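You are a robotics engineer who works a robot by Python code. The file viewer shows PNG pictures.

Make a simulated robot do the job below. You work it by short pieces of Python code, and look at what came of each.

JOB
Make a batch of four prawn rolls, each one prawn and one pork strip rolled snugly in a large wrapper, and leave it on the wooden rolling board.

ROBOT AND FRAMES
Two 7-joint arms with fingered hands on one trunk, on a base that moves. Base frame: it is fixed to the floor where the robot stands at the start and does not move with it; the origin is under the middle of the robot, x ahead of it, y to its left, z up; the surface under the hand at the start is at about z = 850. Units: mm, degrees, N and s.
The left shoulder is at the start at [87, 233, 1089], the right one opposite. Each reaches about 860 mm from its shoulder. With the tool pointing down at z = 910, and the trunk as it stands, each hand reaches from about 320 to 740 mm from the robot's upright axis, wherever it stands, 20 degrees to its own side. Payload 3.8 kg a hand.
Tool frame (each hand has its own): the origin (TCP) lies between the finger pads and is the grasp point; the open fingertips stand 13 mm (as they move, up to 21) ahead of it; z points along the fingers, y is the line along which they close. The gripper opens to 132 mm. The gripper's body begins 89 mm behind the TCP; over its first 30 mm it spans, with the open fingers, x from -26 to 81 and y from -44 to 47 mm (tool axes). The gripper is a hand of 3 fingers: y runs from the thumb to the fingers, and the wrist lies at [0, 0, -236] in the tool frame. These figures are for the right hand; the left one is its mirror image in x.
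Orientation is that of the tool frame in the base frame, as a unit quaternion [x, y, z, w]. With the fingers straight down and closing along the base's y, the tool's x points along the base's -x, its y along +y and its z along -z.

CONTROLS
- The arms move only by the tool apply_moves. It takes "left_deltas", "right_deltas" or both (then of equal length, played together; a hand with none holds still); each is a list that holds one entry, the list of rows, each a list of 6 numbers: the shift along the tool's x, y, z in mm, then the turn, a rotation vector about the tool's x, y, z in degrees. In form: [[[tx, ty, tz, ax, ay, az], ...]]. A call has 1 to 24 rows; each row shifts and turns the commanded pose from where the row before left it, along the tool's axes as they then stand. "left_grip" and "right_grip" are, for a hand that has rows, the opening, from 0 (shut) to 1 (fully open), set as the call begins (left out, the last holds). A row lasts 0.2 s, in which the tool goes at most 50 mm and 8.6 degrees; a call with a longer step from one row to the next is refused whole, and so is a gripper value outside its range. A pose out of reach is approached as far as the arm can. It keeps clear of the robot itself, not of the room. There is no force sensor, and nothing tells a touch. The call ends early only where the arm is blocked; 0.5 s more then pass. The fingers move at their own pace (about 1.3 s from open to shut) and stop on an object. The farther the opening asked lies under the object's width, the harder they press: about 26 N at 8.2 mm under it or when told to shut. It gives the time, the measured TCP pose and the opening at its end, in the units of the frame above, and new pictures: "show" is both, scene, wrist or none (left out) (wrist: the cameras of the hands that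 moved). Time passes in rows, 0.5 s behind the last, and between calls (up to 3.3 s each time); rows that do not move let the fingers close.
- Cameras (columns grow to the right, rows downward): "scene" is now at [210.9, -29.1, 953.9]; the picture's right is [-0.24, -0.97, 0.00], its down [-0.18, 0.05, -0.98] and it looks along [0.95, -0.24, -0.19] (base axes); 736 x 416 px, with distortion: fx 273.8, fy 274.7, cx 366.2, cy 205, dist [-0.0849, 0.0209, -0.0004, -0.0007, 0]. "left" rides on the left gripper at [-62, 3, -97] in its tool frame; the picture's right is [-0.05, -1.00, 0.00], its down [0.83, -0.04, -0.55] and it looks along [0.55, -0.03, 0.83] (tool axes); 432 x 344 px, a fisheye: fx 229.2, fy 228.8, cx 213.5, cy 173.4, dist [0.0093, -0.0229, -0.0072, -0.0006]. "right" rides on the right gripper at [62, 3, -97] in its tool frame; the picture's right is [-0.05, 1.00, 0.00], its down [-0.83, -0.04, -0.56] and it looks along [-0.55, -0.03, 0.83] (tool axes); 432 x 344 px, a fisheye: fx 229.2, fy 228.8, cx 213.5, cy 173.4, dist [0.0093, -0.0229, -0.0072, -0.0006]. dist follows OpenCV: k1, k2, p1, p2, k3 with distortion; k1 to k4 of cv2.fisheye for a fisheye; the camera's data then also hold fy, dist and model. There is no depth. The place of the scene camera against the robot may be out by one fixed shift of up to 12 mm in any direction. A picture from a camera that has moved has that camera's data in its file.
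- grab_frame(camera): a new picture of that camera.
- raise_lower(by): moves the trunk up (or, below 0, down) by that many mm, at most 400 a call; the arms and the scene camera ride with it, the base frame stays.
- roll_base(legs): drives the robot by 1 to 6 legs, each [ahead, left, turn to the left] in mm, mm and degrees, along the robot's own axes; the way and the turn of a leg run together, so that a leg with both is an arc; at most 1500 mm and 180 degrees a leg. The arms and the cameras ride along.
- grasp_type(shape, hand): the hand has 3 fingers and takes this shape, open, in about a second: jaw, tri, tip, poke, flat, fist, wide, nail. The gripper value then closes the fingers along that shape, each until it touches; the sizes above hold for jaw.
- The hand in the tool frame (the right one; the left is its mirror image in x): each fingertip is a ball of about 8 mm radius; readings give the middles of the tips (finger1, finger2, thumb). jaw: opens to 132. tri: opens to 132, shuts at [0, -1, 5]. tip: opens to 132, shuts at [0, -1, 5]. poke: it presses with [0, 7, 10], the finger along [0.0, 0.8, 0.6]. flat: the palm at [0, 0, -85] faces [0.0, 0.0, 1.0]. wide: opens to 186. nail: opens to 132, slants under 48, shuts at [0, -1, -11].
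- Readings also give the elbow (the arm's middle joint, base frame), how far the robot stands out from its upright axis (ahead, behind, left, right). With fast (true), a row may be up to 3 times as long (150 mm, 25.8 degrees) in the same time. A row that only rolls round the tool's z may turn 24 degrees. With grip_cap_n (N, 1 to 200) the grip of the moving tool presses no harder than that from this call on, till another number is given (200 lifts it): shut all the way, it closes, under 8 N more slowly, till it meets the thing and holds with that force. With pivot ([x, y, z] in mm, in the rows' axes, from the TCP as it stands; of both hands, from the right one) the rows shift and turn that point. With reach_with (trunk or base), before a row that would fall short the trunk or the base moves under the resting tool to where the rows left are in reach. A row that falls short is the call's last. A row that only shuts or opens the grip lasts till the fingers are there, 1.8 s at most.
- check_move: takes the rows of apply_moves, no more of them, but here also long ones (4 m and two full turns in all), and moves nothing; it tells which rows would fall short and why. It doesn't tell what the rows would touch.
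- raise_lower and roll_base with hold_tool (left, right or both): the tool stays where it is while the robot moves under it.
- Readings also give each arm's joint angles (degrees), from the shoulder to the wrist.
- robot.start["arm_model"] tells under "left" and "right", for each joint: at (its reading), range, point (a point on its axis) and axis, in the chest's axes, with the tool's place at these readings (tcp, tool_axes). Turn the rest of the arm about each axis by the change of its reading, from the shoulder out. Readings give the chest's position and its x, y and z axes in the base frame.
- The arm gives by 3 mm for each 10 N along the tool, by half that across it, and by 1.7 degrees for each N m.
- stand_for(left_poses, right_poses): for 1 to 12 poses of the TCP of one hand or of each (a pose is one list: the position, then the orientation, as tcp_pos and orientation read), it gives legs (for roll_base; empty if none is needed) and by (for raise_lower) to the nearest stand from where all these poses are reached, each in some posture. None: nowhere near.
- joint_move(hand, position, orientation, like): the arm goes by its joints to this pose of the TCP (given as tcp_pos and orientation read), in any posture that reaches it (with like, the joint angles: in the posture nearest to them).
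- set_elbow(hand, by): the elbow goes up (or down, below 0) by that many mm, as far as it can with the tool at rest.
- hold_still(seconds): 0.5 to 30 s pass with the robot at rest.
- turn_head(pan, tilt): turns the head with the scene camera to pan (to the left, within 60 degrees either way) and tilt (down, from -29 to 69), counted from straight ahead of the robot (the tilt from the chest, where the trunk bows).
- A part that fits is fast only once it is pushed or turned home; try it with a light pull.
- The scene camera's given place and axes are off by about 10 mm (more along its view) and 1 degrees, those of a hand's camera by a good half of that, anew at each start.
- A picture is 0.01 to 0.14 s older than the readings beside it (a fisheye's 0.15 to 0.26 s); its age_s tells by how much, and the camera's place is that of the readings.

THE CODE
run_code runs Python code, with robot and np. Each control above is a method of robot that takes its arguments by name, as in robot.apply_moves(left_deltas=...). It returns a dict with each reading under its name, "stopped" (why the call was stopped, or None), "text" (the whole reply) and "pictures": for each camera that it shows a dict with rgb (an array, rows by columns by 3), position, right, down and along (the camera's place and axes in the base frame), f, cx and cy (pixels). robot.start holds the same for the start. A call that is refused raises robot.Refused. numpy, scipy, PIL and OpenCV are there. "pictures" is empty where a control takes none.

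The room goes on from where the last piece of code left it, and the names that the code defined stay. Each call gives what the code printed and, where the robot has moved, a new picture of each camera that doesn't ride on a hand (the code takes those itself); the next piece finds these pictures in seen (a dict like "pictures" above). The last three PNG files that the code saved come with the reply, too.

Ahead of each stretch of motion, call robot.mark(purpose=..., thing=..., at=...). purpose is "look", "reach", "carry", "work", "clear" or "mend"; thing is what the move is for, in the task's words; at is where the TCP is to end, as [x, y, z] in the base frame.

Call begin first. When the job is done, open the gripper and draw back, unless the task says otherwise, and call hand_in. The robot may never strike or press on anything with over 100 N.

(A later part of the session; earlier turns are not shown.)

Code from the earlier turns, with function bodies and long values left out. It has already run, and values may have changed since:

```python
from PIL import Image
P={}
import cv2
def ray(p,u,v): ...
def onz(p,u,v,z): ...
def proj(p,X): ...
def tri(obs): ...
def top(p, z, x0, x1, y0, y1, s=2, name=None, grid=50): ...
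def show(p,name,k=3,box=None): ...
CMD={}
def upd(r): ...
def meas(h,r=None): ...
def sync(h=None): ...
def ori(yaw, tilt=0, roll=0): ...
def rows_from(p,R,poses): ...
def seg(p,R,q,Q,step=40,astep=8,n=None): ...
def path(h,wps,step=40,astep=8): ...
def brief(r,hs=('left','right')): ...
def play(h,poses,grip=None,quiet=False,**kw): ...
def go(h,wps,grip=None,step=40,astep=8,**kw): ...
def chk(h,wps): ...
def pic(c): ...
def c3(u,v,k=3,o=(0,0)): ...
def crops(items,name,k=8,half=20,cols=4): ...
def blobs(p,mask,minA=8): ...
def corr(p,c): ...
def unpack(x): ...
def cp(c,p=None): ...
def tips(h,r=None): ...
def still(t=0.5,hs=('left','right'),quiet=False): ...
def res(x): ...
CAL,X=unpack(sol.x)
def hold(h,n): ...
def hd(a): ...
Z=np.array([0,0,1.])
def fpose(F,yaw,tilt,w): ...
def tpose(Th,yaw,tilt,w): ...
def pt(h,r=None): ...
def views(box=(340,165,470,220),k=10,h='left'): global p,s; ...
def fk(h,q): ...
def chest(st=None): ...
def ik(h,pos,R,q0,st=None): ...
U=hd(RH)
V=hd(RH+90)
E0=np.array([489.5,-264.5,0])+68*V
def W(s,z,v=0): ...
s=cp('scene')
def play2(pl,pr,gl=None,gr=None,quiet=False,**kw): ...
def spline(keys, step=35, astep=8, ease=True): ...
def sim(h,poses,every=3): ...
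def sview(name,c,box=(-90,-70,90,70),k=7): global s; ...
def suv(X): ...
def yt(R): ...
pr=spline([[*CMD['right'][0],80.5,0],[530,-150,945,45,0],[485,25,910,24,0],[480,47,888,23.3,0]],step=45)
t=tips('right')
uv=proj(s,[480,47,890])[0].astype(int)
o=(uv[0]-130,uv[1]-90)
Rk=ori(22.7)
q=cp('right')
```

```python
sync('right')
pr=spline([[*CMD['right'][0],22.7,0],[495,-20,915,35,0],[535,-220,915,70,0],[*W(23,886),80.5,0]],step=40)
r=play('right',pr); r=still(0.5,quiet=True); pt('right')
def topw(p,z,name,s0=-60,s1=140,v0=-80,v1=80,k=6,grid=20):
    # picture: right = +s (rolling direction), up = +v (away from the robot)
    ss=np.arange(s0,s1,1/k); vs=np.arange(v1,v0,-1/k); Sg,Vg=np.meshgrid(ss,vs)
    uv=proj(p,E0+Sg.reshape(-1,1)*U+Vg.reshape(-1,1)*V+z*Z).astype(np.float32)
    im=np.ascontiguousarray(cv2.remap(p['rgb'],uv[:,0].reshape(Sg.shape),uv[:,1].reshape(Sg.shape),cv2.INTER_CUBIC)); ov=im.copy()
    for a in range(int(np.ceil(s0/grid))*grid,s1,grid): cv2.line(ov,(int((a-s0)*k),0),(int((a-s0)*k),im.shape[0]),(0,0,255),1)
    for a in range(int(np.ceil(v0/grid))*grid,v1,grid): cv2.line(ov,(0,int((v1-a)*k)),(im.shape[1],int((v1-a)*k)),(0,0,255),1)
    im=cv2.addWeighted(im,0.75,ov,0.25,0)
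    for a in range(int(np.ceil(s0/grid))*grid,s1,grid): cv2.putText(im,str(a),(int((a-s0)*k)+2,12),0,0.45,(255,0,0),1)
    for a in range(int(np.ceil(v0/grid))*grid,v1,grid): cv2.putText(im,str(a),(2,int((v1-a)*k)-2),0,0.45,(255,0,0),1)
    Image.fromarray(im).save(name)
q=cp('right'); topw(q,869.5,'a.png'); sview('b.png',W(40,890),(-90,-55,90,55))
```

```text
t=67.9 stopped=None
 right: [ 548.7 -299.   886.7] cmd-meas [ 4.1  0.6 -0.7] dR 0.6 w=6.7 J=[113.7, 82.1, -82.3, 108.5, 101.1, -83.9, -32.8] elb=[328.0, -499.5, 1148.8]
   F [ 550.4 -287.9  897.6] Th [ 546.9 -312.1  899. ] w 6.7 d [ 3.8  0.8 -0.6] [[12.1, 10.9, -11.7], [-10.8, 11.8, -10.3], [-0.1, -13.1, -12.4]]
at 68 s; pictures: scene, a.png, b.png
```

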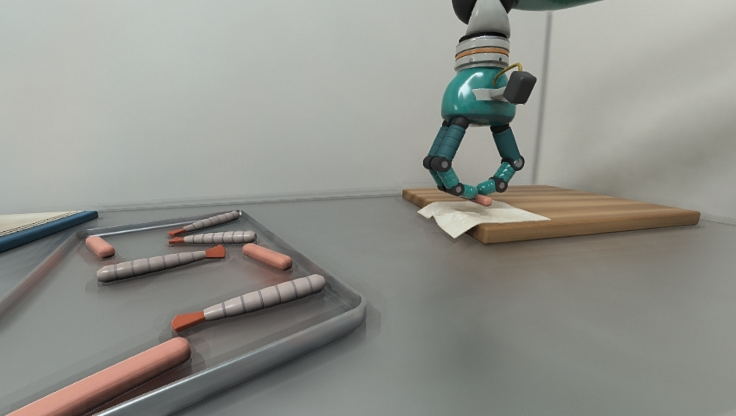

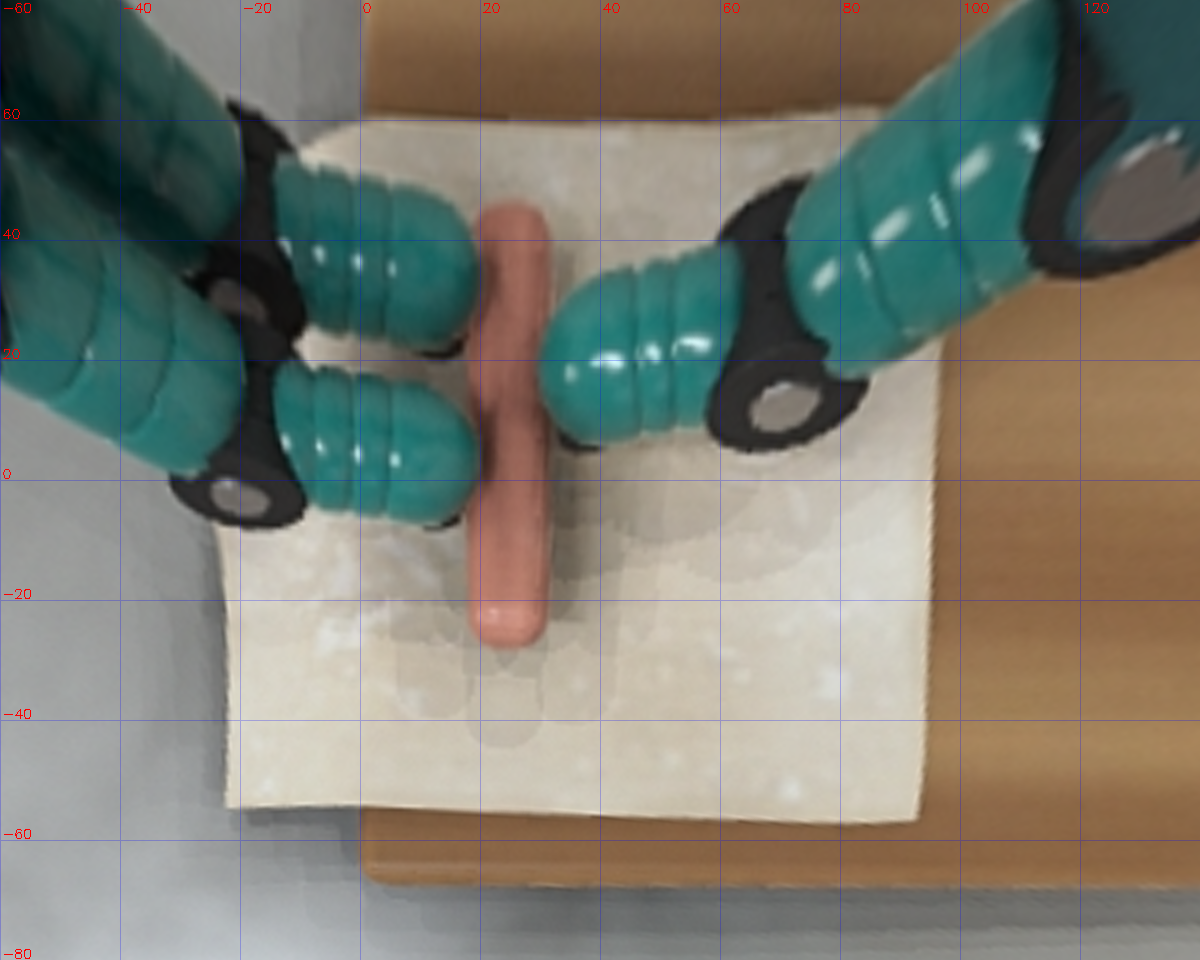

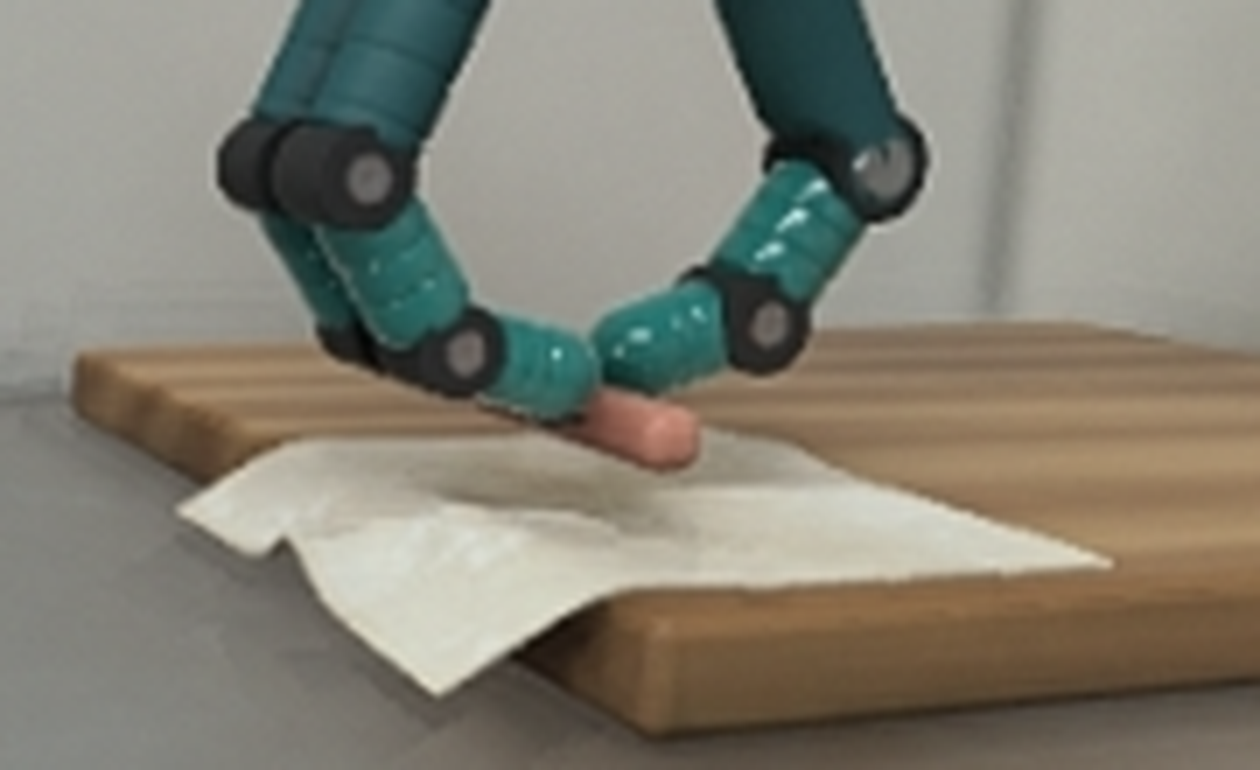

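```python
sync('right'); Rw=ori(80.5)
robot.mark(purpose='carry',thing='pork strip',at=list(W(22,872,1)))
r=go('right',[(W(22,876,1),Rw),(W(22,872.5,1),Rw)],step=6,quiet=True); pt('right')
robot.mark(purpose='clear',thing='pork strip',at=list(W(22,905,1)))
r=play('right',hold('right',2),grip=22/132,quiet=True); pt('right')
sview('b.png',W(40,890),(-90,-55,90,55))
r=go('right',[(W(22,900,1),Rw)],step=12,quiet=True); pt('right')
q=cp('right'); topw(q,873,'a.png'); sview('c.png',W(40,890),(-90,-55,90,55))
```

```text
F [ 555.8 -285.2  885. ] Th [ 552.5 -309.1  885.7] w 7.5 d [-0.7 -1.5 -0.8] [[12.1, 10.9, -11.7], [-11.3, 11.1, -11.6], [-0.1, -13.1, -12.4]]
   F [ 556.2 -277.2  881.7] Th [ 549.8 -315.   882.2] w 22.0 d [ 0.8 -1.8  1.5] [[11.7, 18.5, -11.1], [-11.9, 19.2, -10.3], [0.1, -19.5, -11.2]]
   F [ 557.6 -278.2  909.1] Th [ 551.2 -316.   909.6] w 22.0 d [-0.6 -0.8  1.6] [[11.7, 18.5, -11.1], [-11.9, 19.2, -10.3], [0.1, -19.5, -11.2]]
at 72 s; pictures: scene, b.png, a.png, c.png
```

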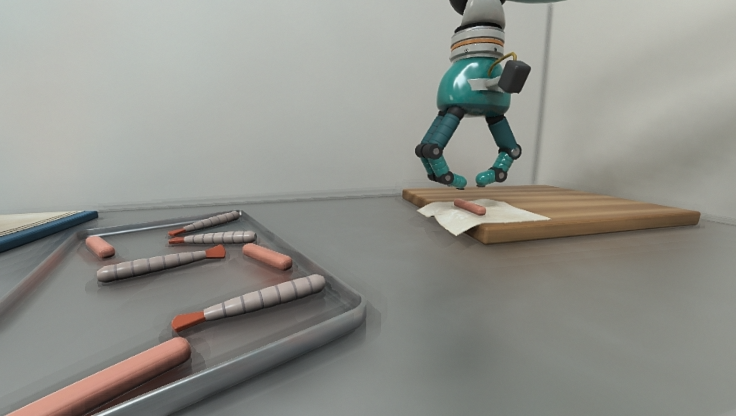

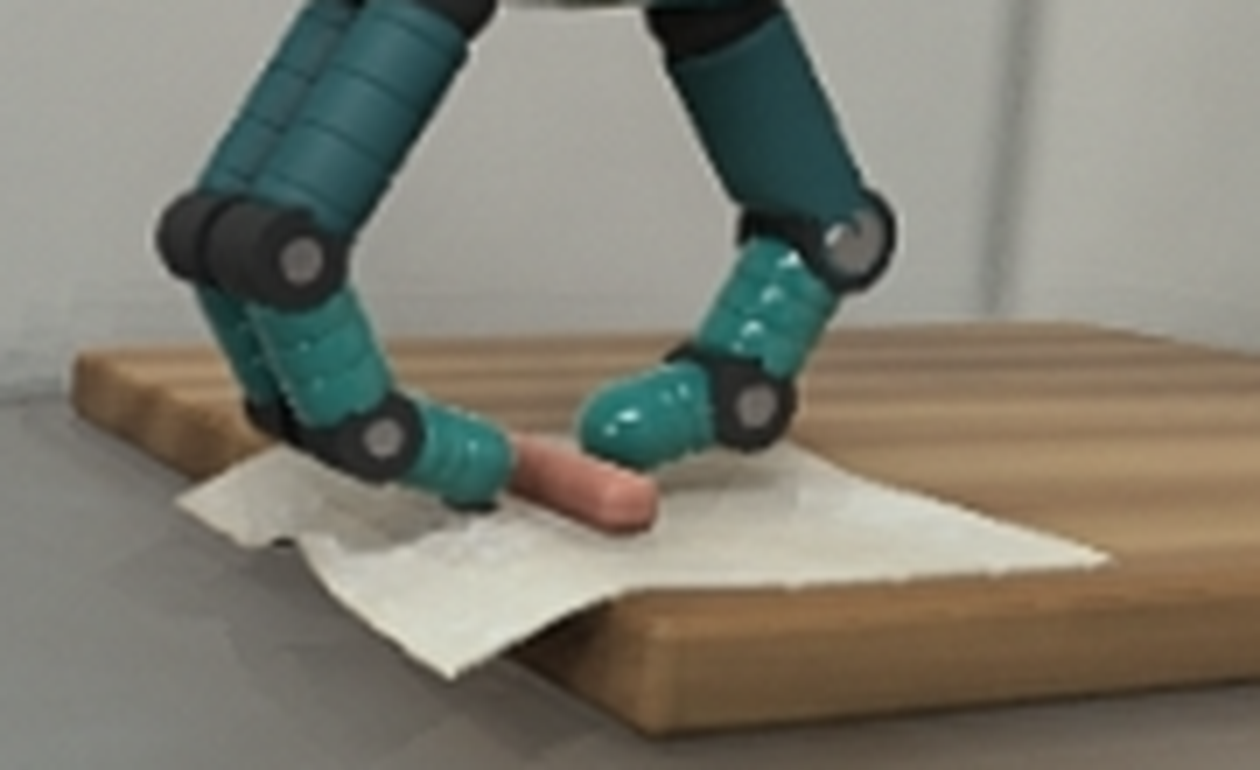

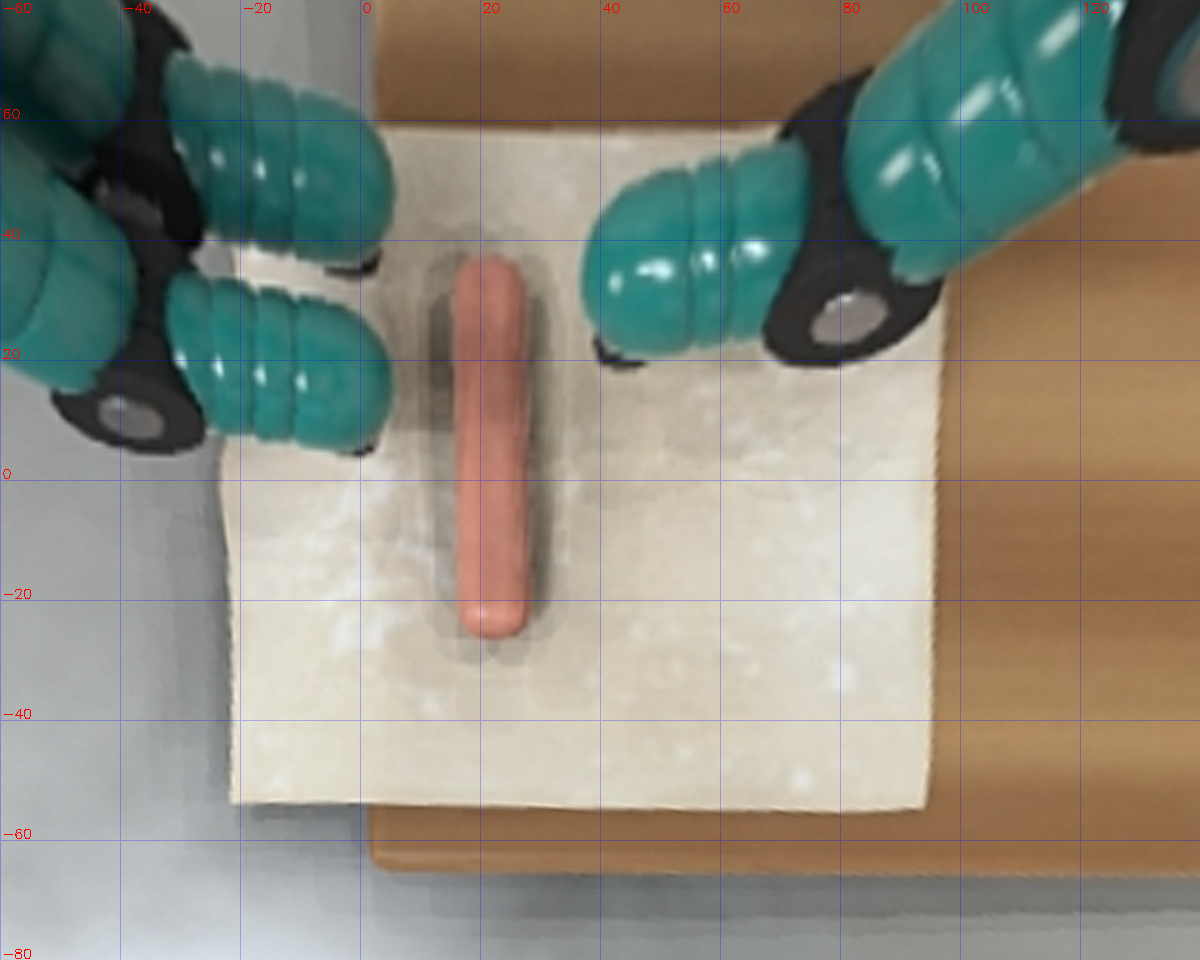

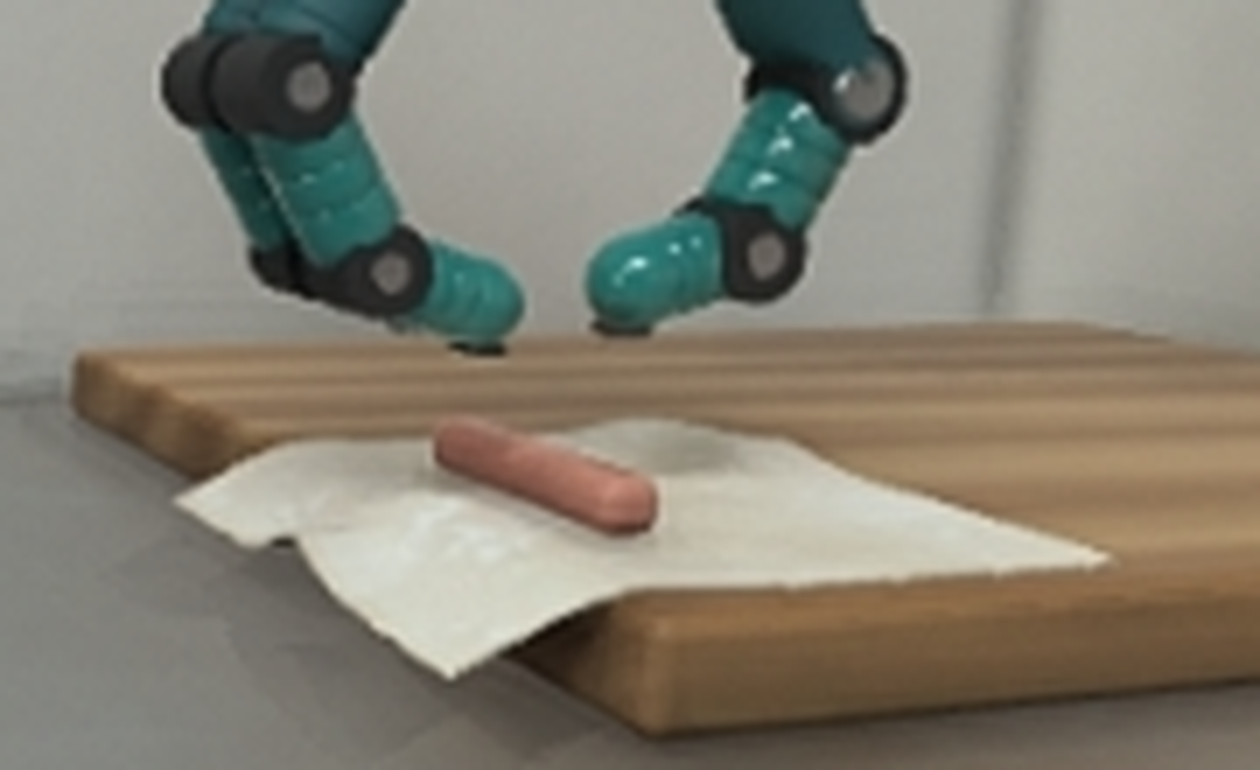

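```python
sync('right')
robot.mark(purpose='reach',thing='prawn',at=[533,32,857])
pr=spline([[*CMD['right'][0],80.5,0],[545,-200,915,62,0],[535,-10,905,22,0],[533,32,886,16,0]],step=45)
r=play('right',pr); r=still(0.5,quiet=True); pt('right')
q=cp('right'); show(q,'a.png',3); sview('b.png',[533,32,880],(-110,-70,130,80),5)
top(q,860,470,620,-50,110,6,'c.png',grid=20)
```

```text
t=74.3 stopped=None
 right: [534.1  30.5 886.1] cmd-meas [-1.1  1.5 -0.1] dR 0.3 w=22.0 J=[128.0, 32.7, -86.2, 91.7, 103.6, -81.5, 65.0] elb=[457.6, -255.7, 1157.5]
   F [552.2  35.5 896.6] Th [515.2  25.2 897.1] w 22.0 d [-1.   1.6  0.1] [[11.7, 18.5, -11.1], [-11.9, 19.2, -10.3], [0.1, -19.5, -11.2]]
at 75 s; pictures: scene, a.png, b.png, c.png
```

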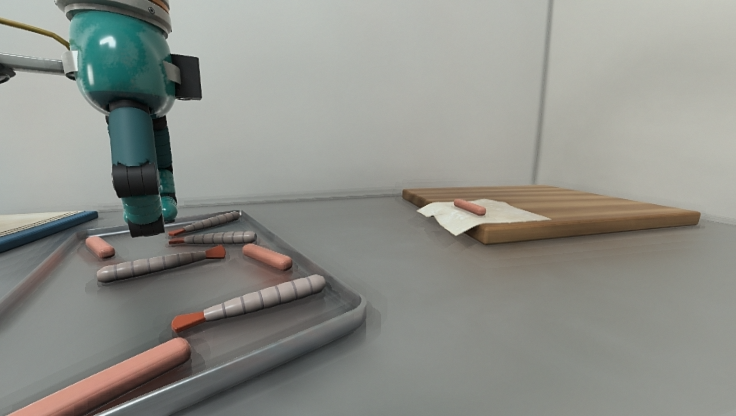

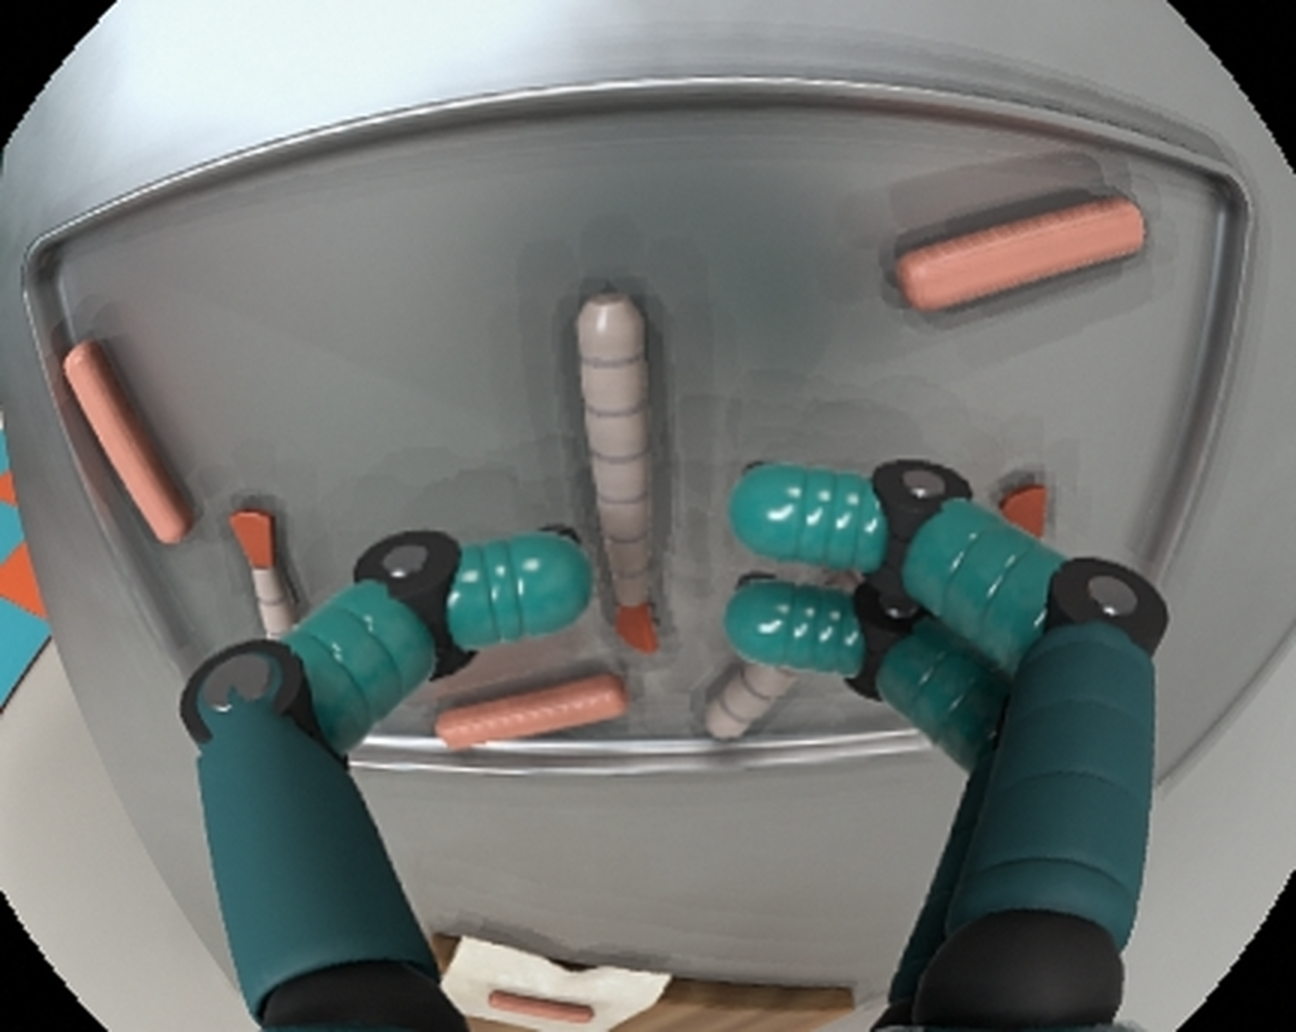

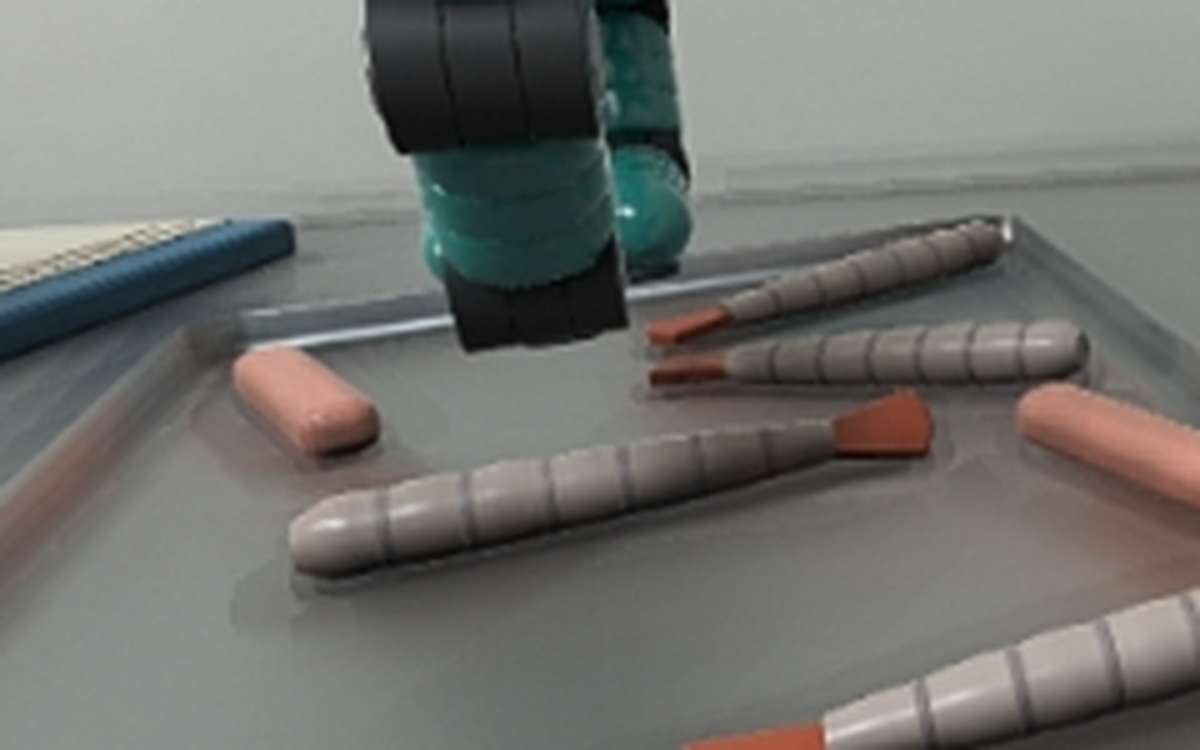

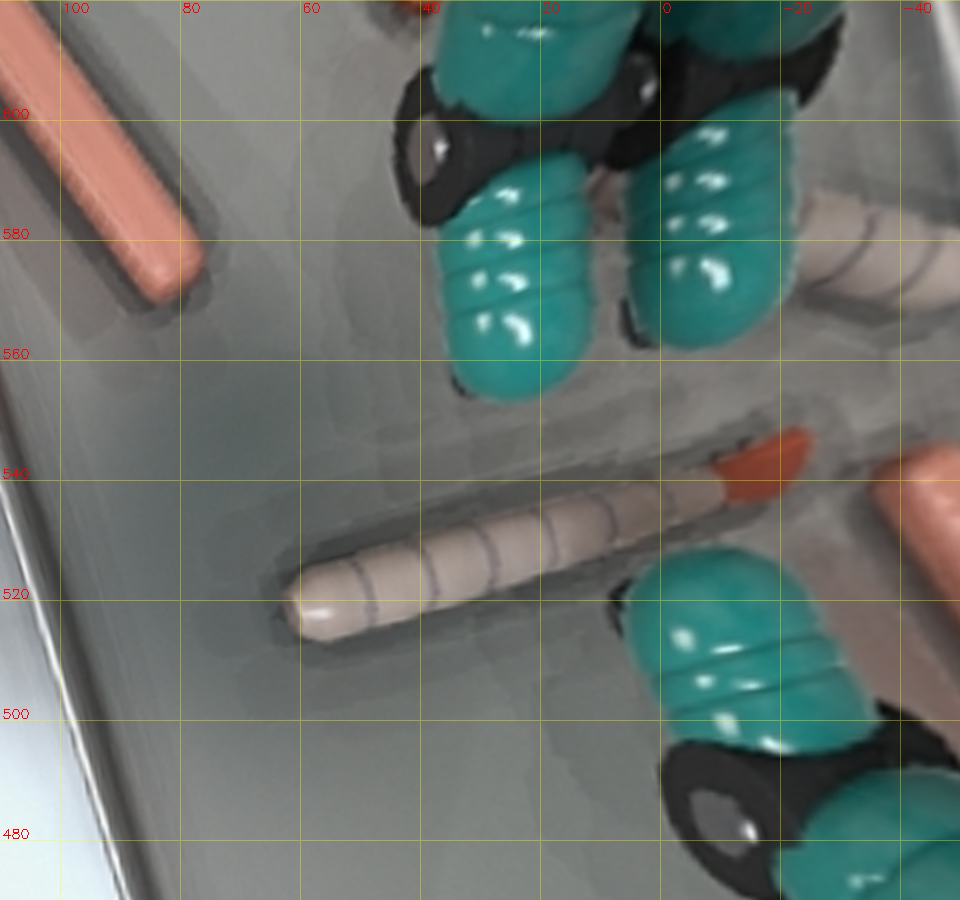

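```python
CAL['right'][:2]+=[-1,-2]
sync('right'); Rk=ori(16)
r=go('right',[([528,26.2,866],Rk),([528,26.2,857],Rk,5)],step=12,quiet=True); pt('right')
r=go('right',[([528,26.2,meas('right')[0][2]+(CMD['right'][0][2]-meas('right')[0][2])-1.2],Rk)],quiet=True); pt('right')
r=play('right',hold('right',1),grip=0,grip_cap_n=5,quiet=True); pt('right')
robot.mark(purpose='carry',thing='prawn',at=list(W(38,878,-3)))
r=go('right',[([528,26.2,888],Rk)],step=8,quiet=True); pt('right')
q=cp('right'); show(q,'a.png',3); sview('b.png',[533,32,880],(-110,-70,130,80),5)
```

```text
F [546.3  32.2 867. ] Th [509.4  21.8 867.3] w 22.0 d [-0.2 -0.9  0.8] [[11.7, 18.5, -11.1], [-11.9, 19.2, -10.3], [0.1, -19.5, -11.2]]
   F [547.1  32.6 865.5] Th [510.2  22.2 865.8] w 22.0 d [-1.  -1.3  1.1] [[11.7, 18.5, -11.1], [-11.9, 19.2, -10.3], [0.1, -19.5, -11.2]]
   F [538.6  30.8 866.1] Th [515.5  23.9 867.2] w 7.0 d [-0.8 -1.4  0.8] [[12.1, 10.4, -11.2], [-11.3, 10.3, -11.0], [0.2, -13.8, -12.2]]
   F [536.1  28.1 898.5] Th [513.8  22.  899.4] w 5.7 d [0.9 0.5 0.8] [[12.1, 10.4, -11.2], [-12.4, 8.4, -11.3], [0.2, -13.8, -12.2]]
at 79 s; pictures: scene, a.png, b.png
```

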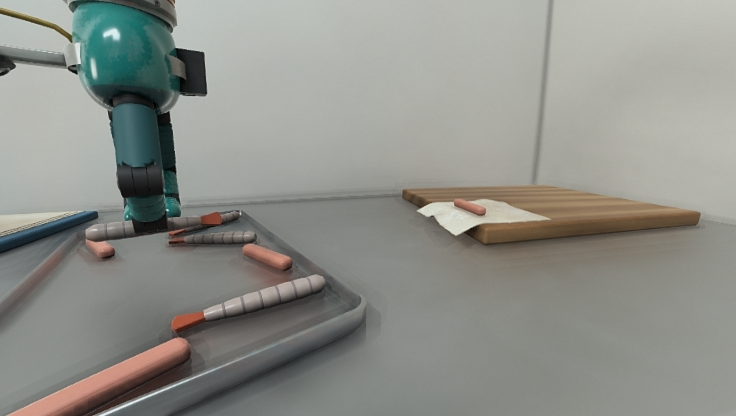

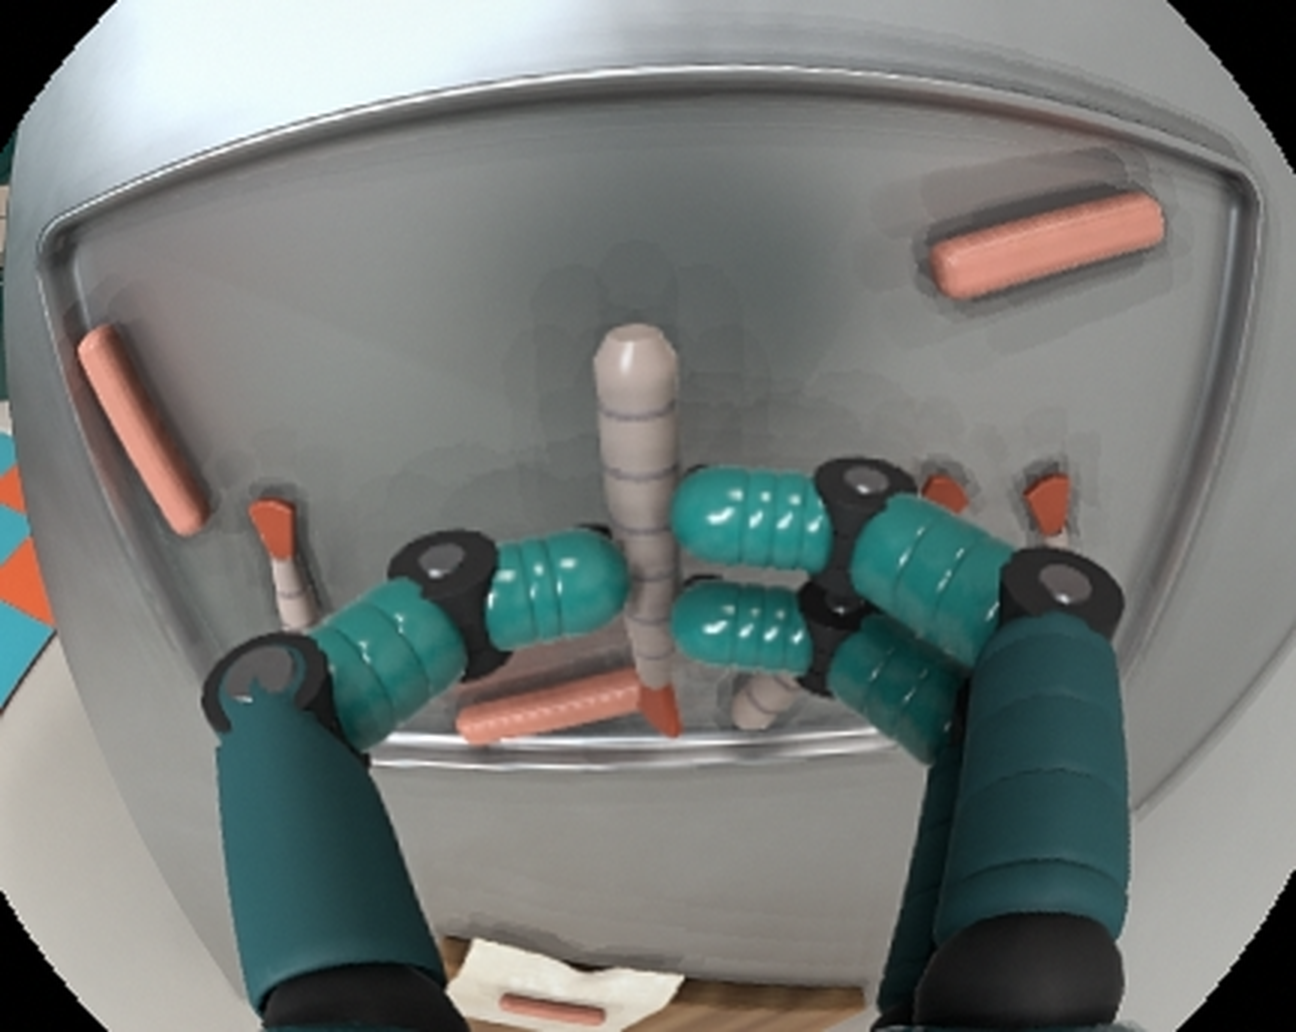

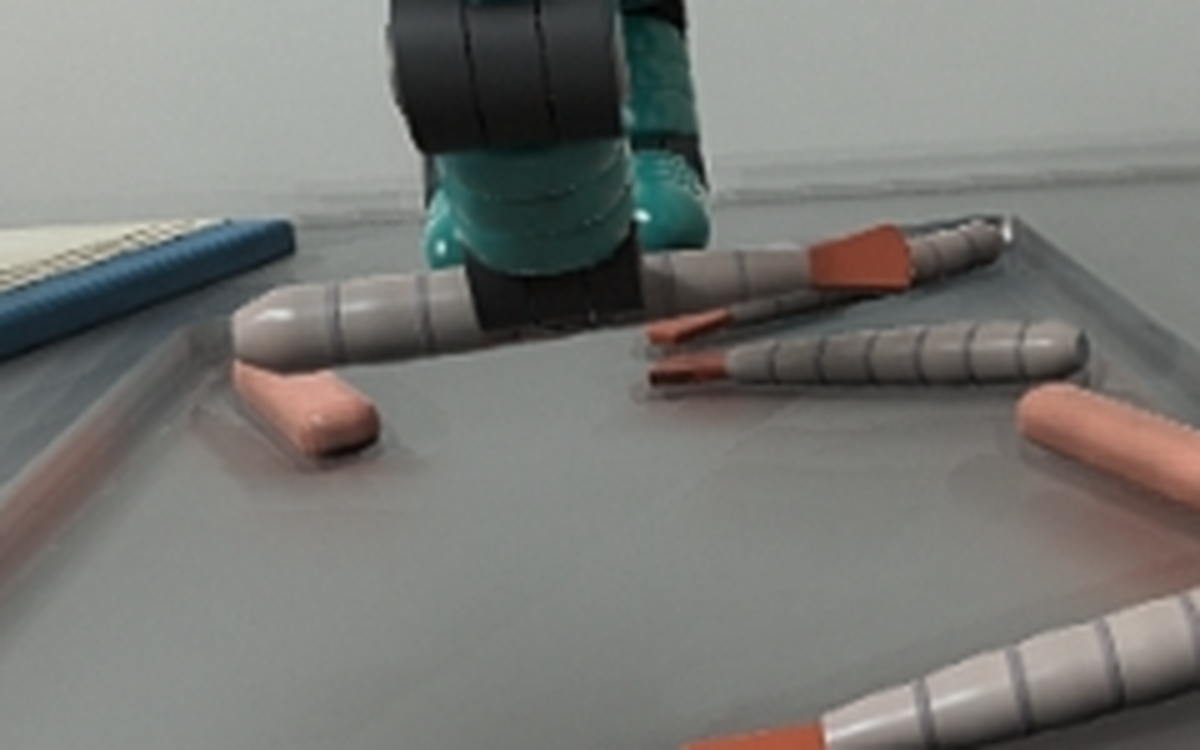

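```python
sync('right')
pr=spline([[*CMD['right'][0],16,0],[535,-40,910,30,2],[545,-230,912,70,8],[*W(34,892,-3),80.5,12]],step=40)
r=play('right',pr,quiet=True); r=still(0.5,quiet=True); pt('right'); sync('right')
Rw=ori(80.5,12)
r=go('right',[(W(34.5,878.5,-3),Rw)],step=5,quiet=True); pt('right')
sview('b.png',W(40,890),(-90,-55,90,55)); q=cp('right'); topw(q,878,'a.png')
```

```text
F [ 552.9 -301.   903.3] Th [ 548.7 -322.8  900.6] w 5.1 d [-3.1 -0.9  0.8] [[11.1, 10.4, -9.5], [-12.4, 8.4, -11.3], [-0.1, -12.9, -12.3]]
   F [ 548.3 -303.1  890.7] Th [ 544.  -324.9  887.9] w 5.1 d [ 1.4  0.6 -0.1] [[11.1, 10.4, -9.5], [-12.4, 8.4, -11.3], [-0.1, -12.9, -12.3]]
at 83 s; pictures: scene, b.png, a.png
```

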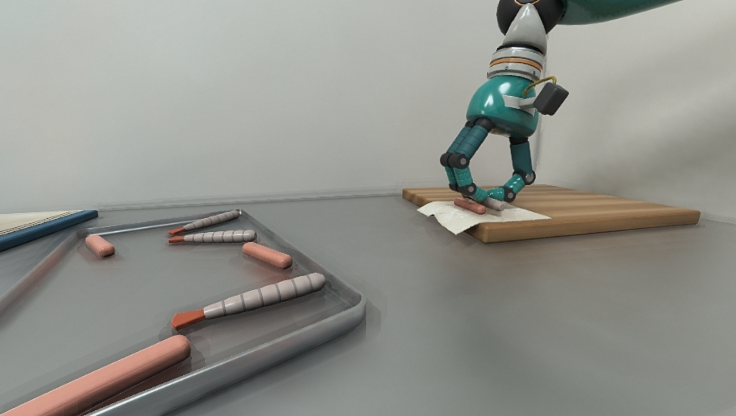

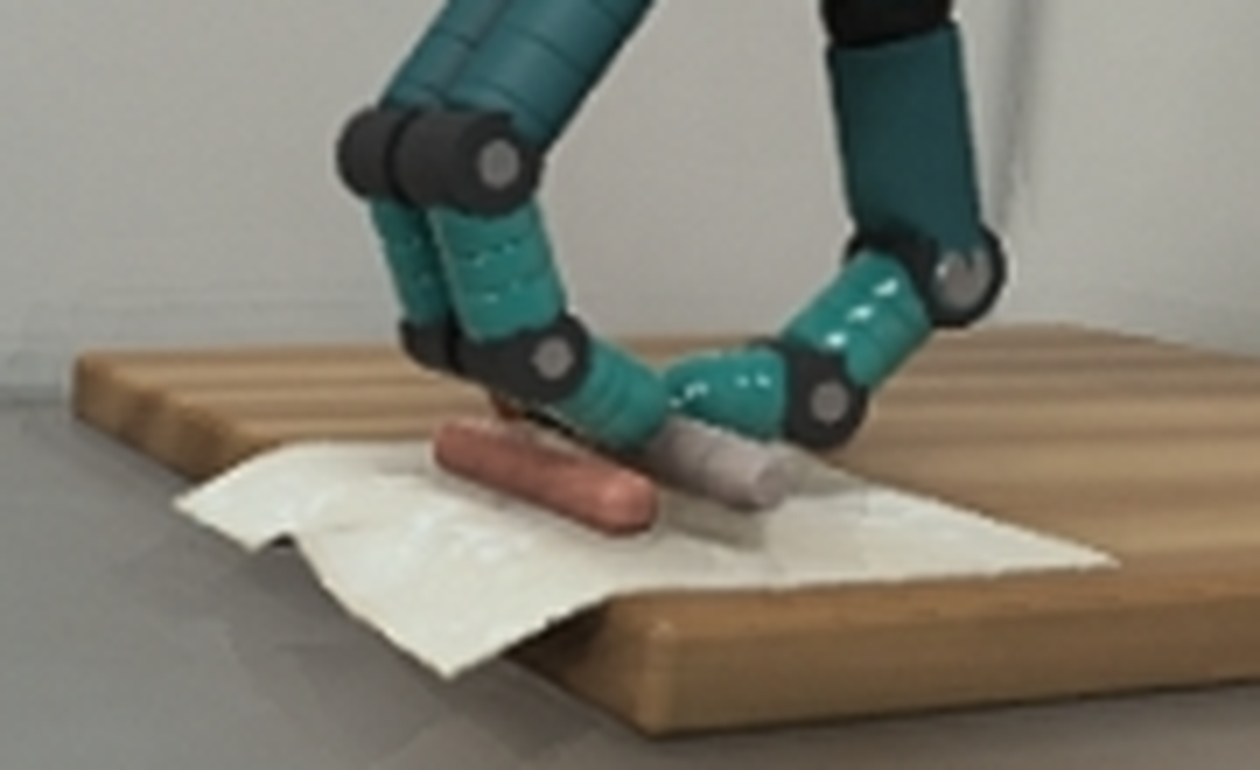

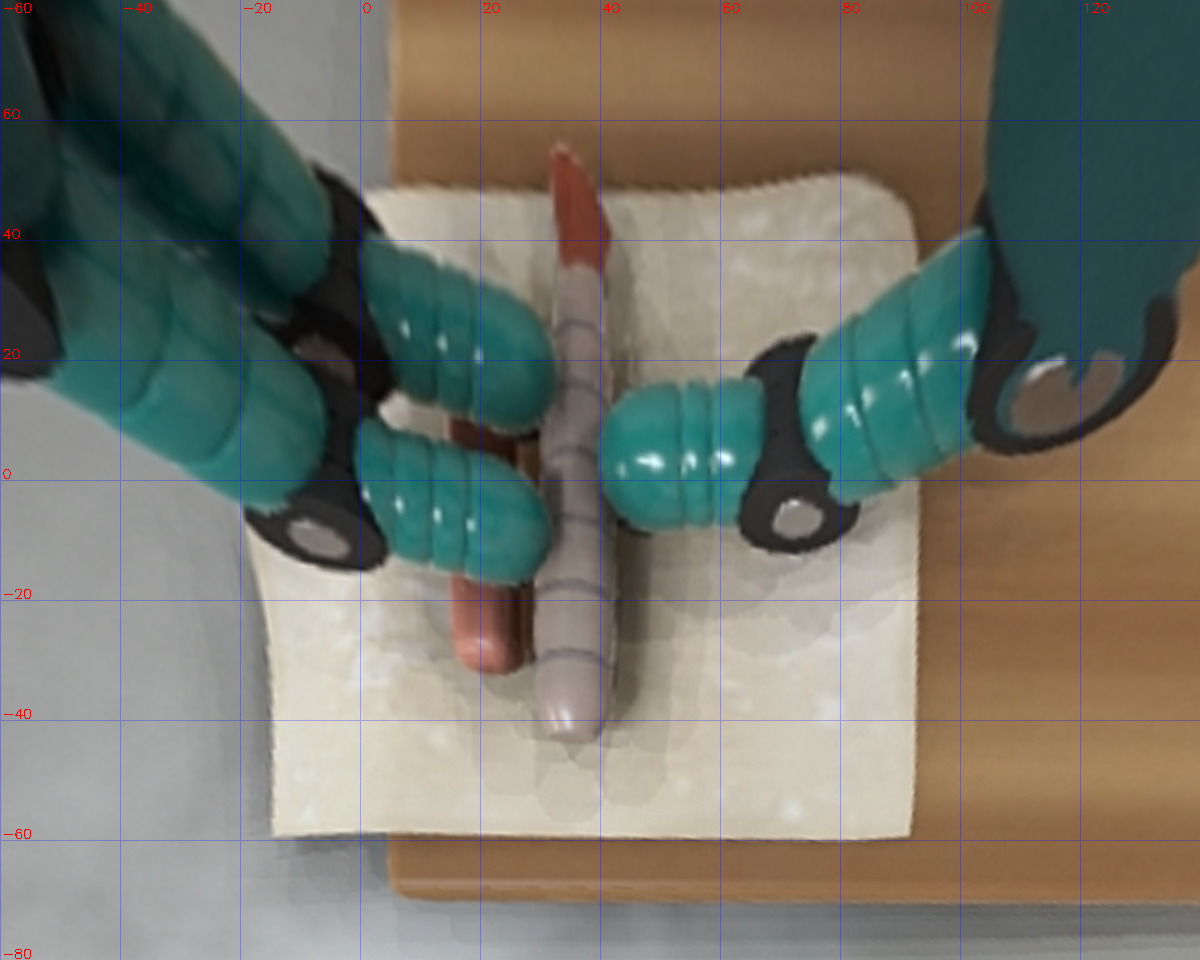

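```python
r=go('right',[(W(34,876.8,-3),Rw)],step=5,quiet=True); pt('right')
robot.mark(purpose='clear',thing='prawn',at=list(W(40,905,-3)))
r=play('right',hold('right',3),grip=18/132,quiet=True); pt('right')
r=go('right',[(W(36,900,-3),ori(80.5,4))],step=8,astep=4,quiet=True); r=still(0.5,quiet=True); pt('right')
sview('b.png',W(40,890),(-90,-55,90,55)); q=cp('right'); topw(q,874,'a.png')
```

```text
F [ 547.5 -301.3  888.6] Th [ 543.2 -323.1  885.8] w 5.1 d [ 2.3 -0.7  0.3] [[11.1, 10.4, -9.5], [-12.4, 8.4, -11.3], [-0.1, -12.9, -12.3]]
   F [ 548.  -294.   889.6] Th [ 541.5 -329.2  884.3] w 16.5 d [ 2.4 -0.7  0.5] [[11.9, 16.6, -9.4], [-11.8, 16.9, -10.7], [0.5, -19.3, -12.3]]
   F [ 547.5 -295.8  911.1] Th [ 541.  -331.3  910.6] w 16.5 d [2.9 0.8 0.2] [[11.9, 16.6, -9.4], [-11.8, 16.9, -10.7], [0.5, -19.3, -12.3]]
at 87 s; pictures: scene, b.png, a.png
```

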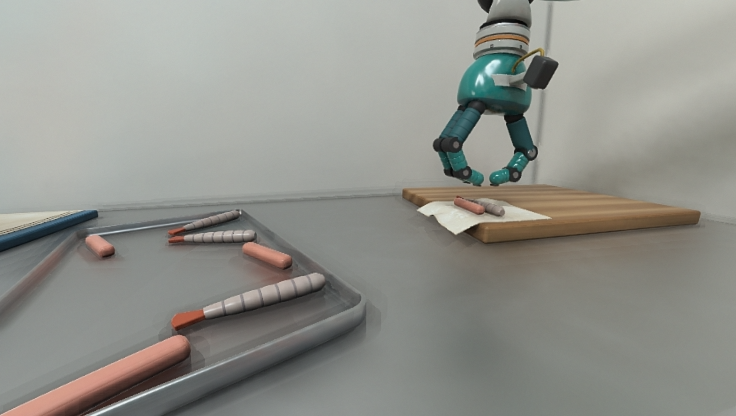

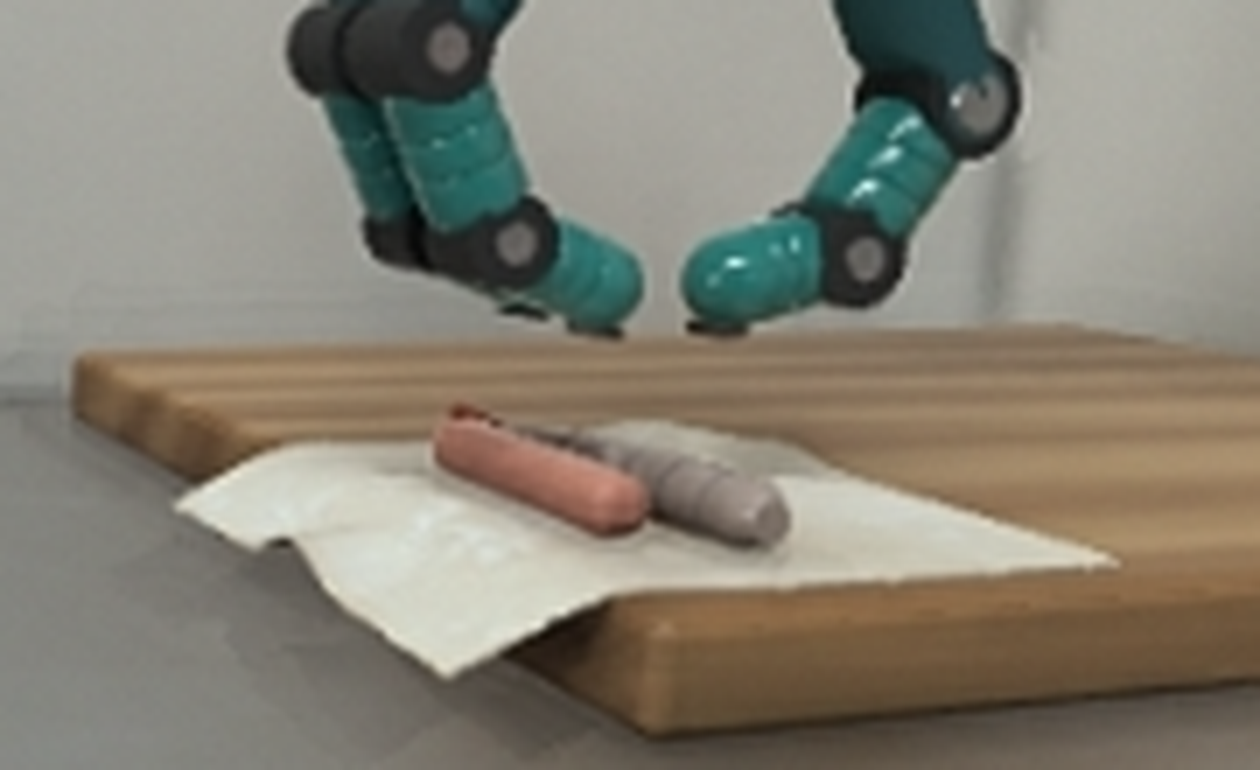

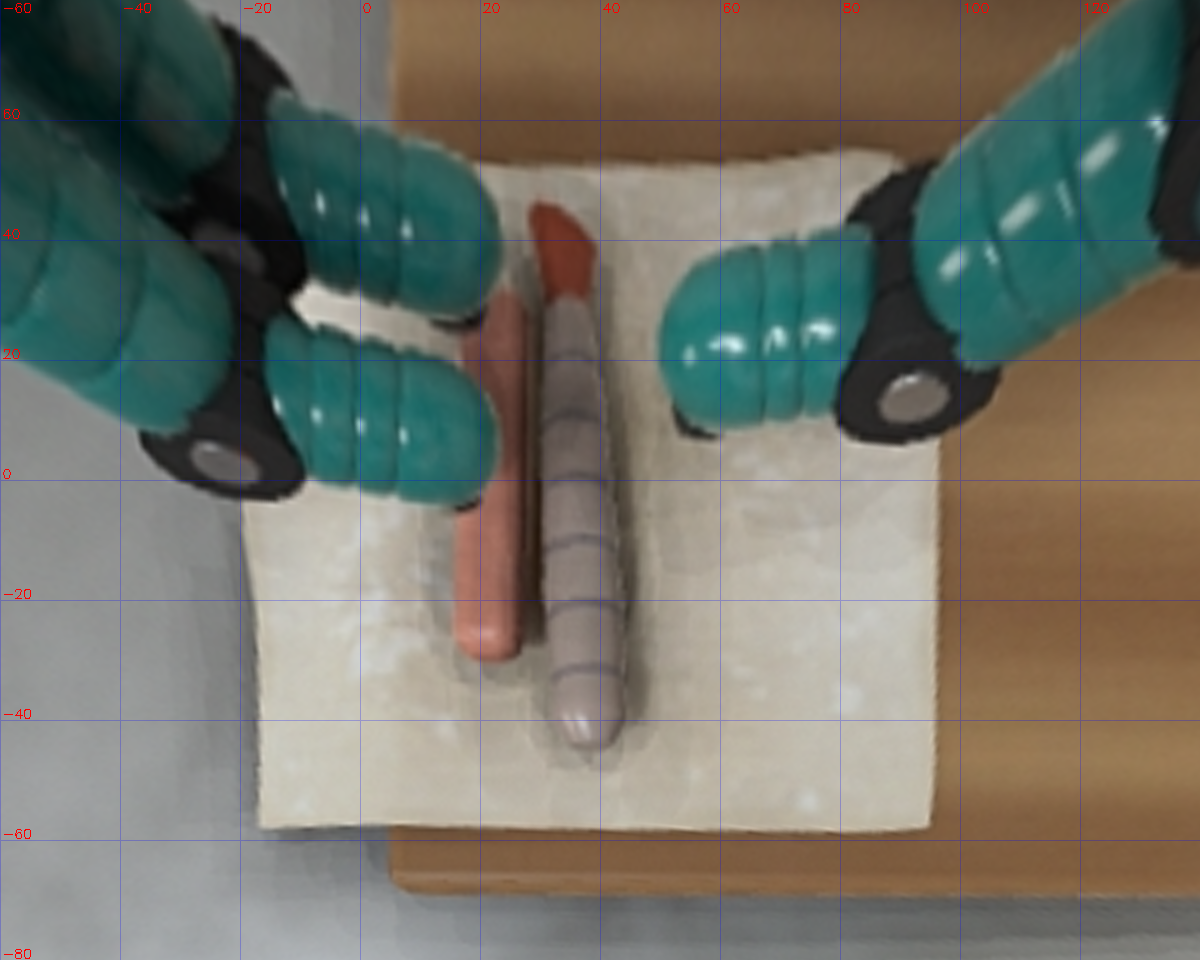

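```python
robot.mark(purpose='reach',thing='wrapper flap',at=list(W(-45,870)))
r=upd(robot.grasp_type(shape='tip',hand='left')); print(r['left_fingertips'],r['left_grip_width'])
r=still(0.5,quiet=True); print(r['left_fingertips'],r['left_grip_width'])
p=cp('left'); show(p,'a.png',3); P['stack2']=p
uv=proj(s,W(40,890))[0].astype(int); o=(uv[0]-90,uv[1]-55)
for nm,sv,b in [('near start corner',(-17,-58),(449,680)),('mid',(-18,-30),(335,610)),('ridge',(-20,-3),(290,540))]:
    a=proj(q,W(sv[0],874,sv[1]))[0]; X_,e=tri([(q,*a),(s,*c3(*b,7,o))]); print(nm,suv(X_),np.round(e,1))
```

```text
[[-12.0, 72.2, 6.0], [12.5, 71.2, 5.9], [0.0, -73.9, 4.7]] 132.3
[[-11.8, 74.2, 4.7], [12.7, 72.9, 5.3], [0.1, -75.2, 3.9]] 132.3
near start corner [-25.5 -55.6 857.7] [0.6 0.6]
mid [-27.3 -23.4 858.7] [1.8 1.8]
ridge [-25.    2.5 864.8] [0.4 0.4]
at 88 s; pictures: scene, a.png
```

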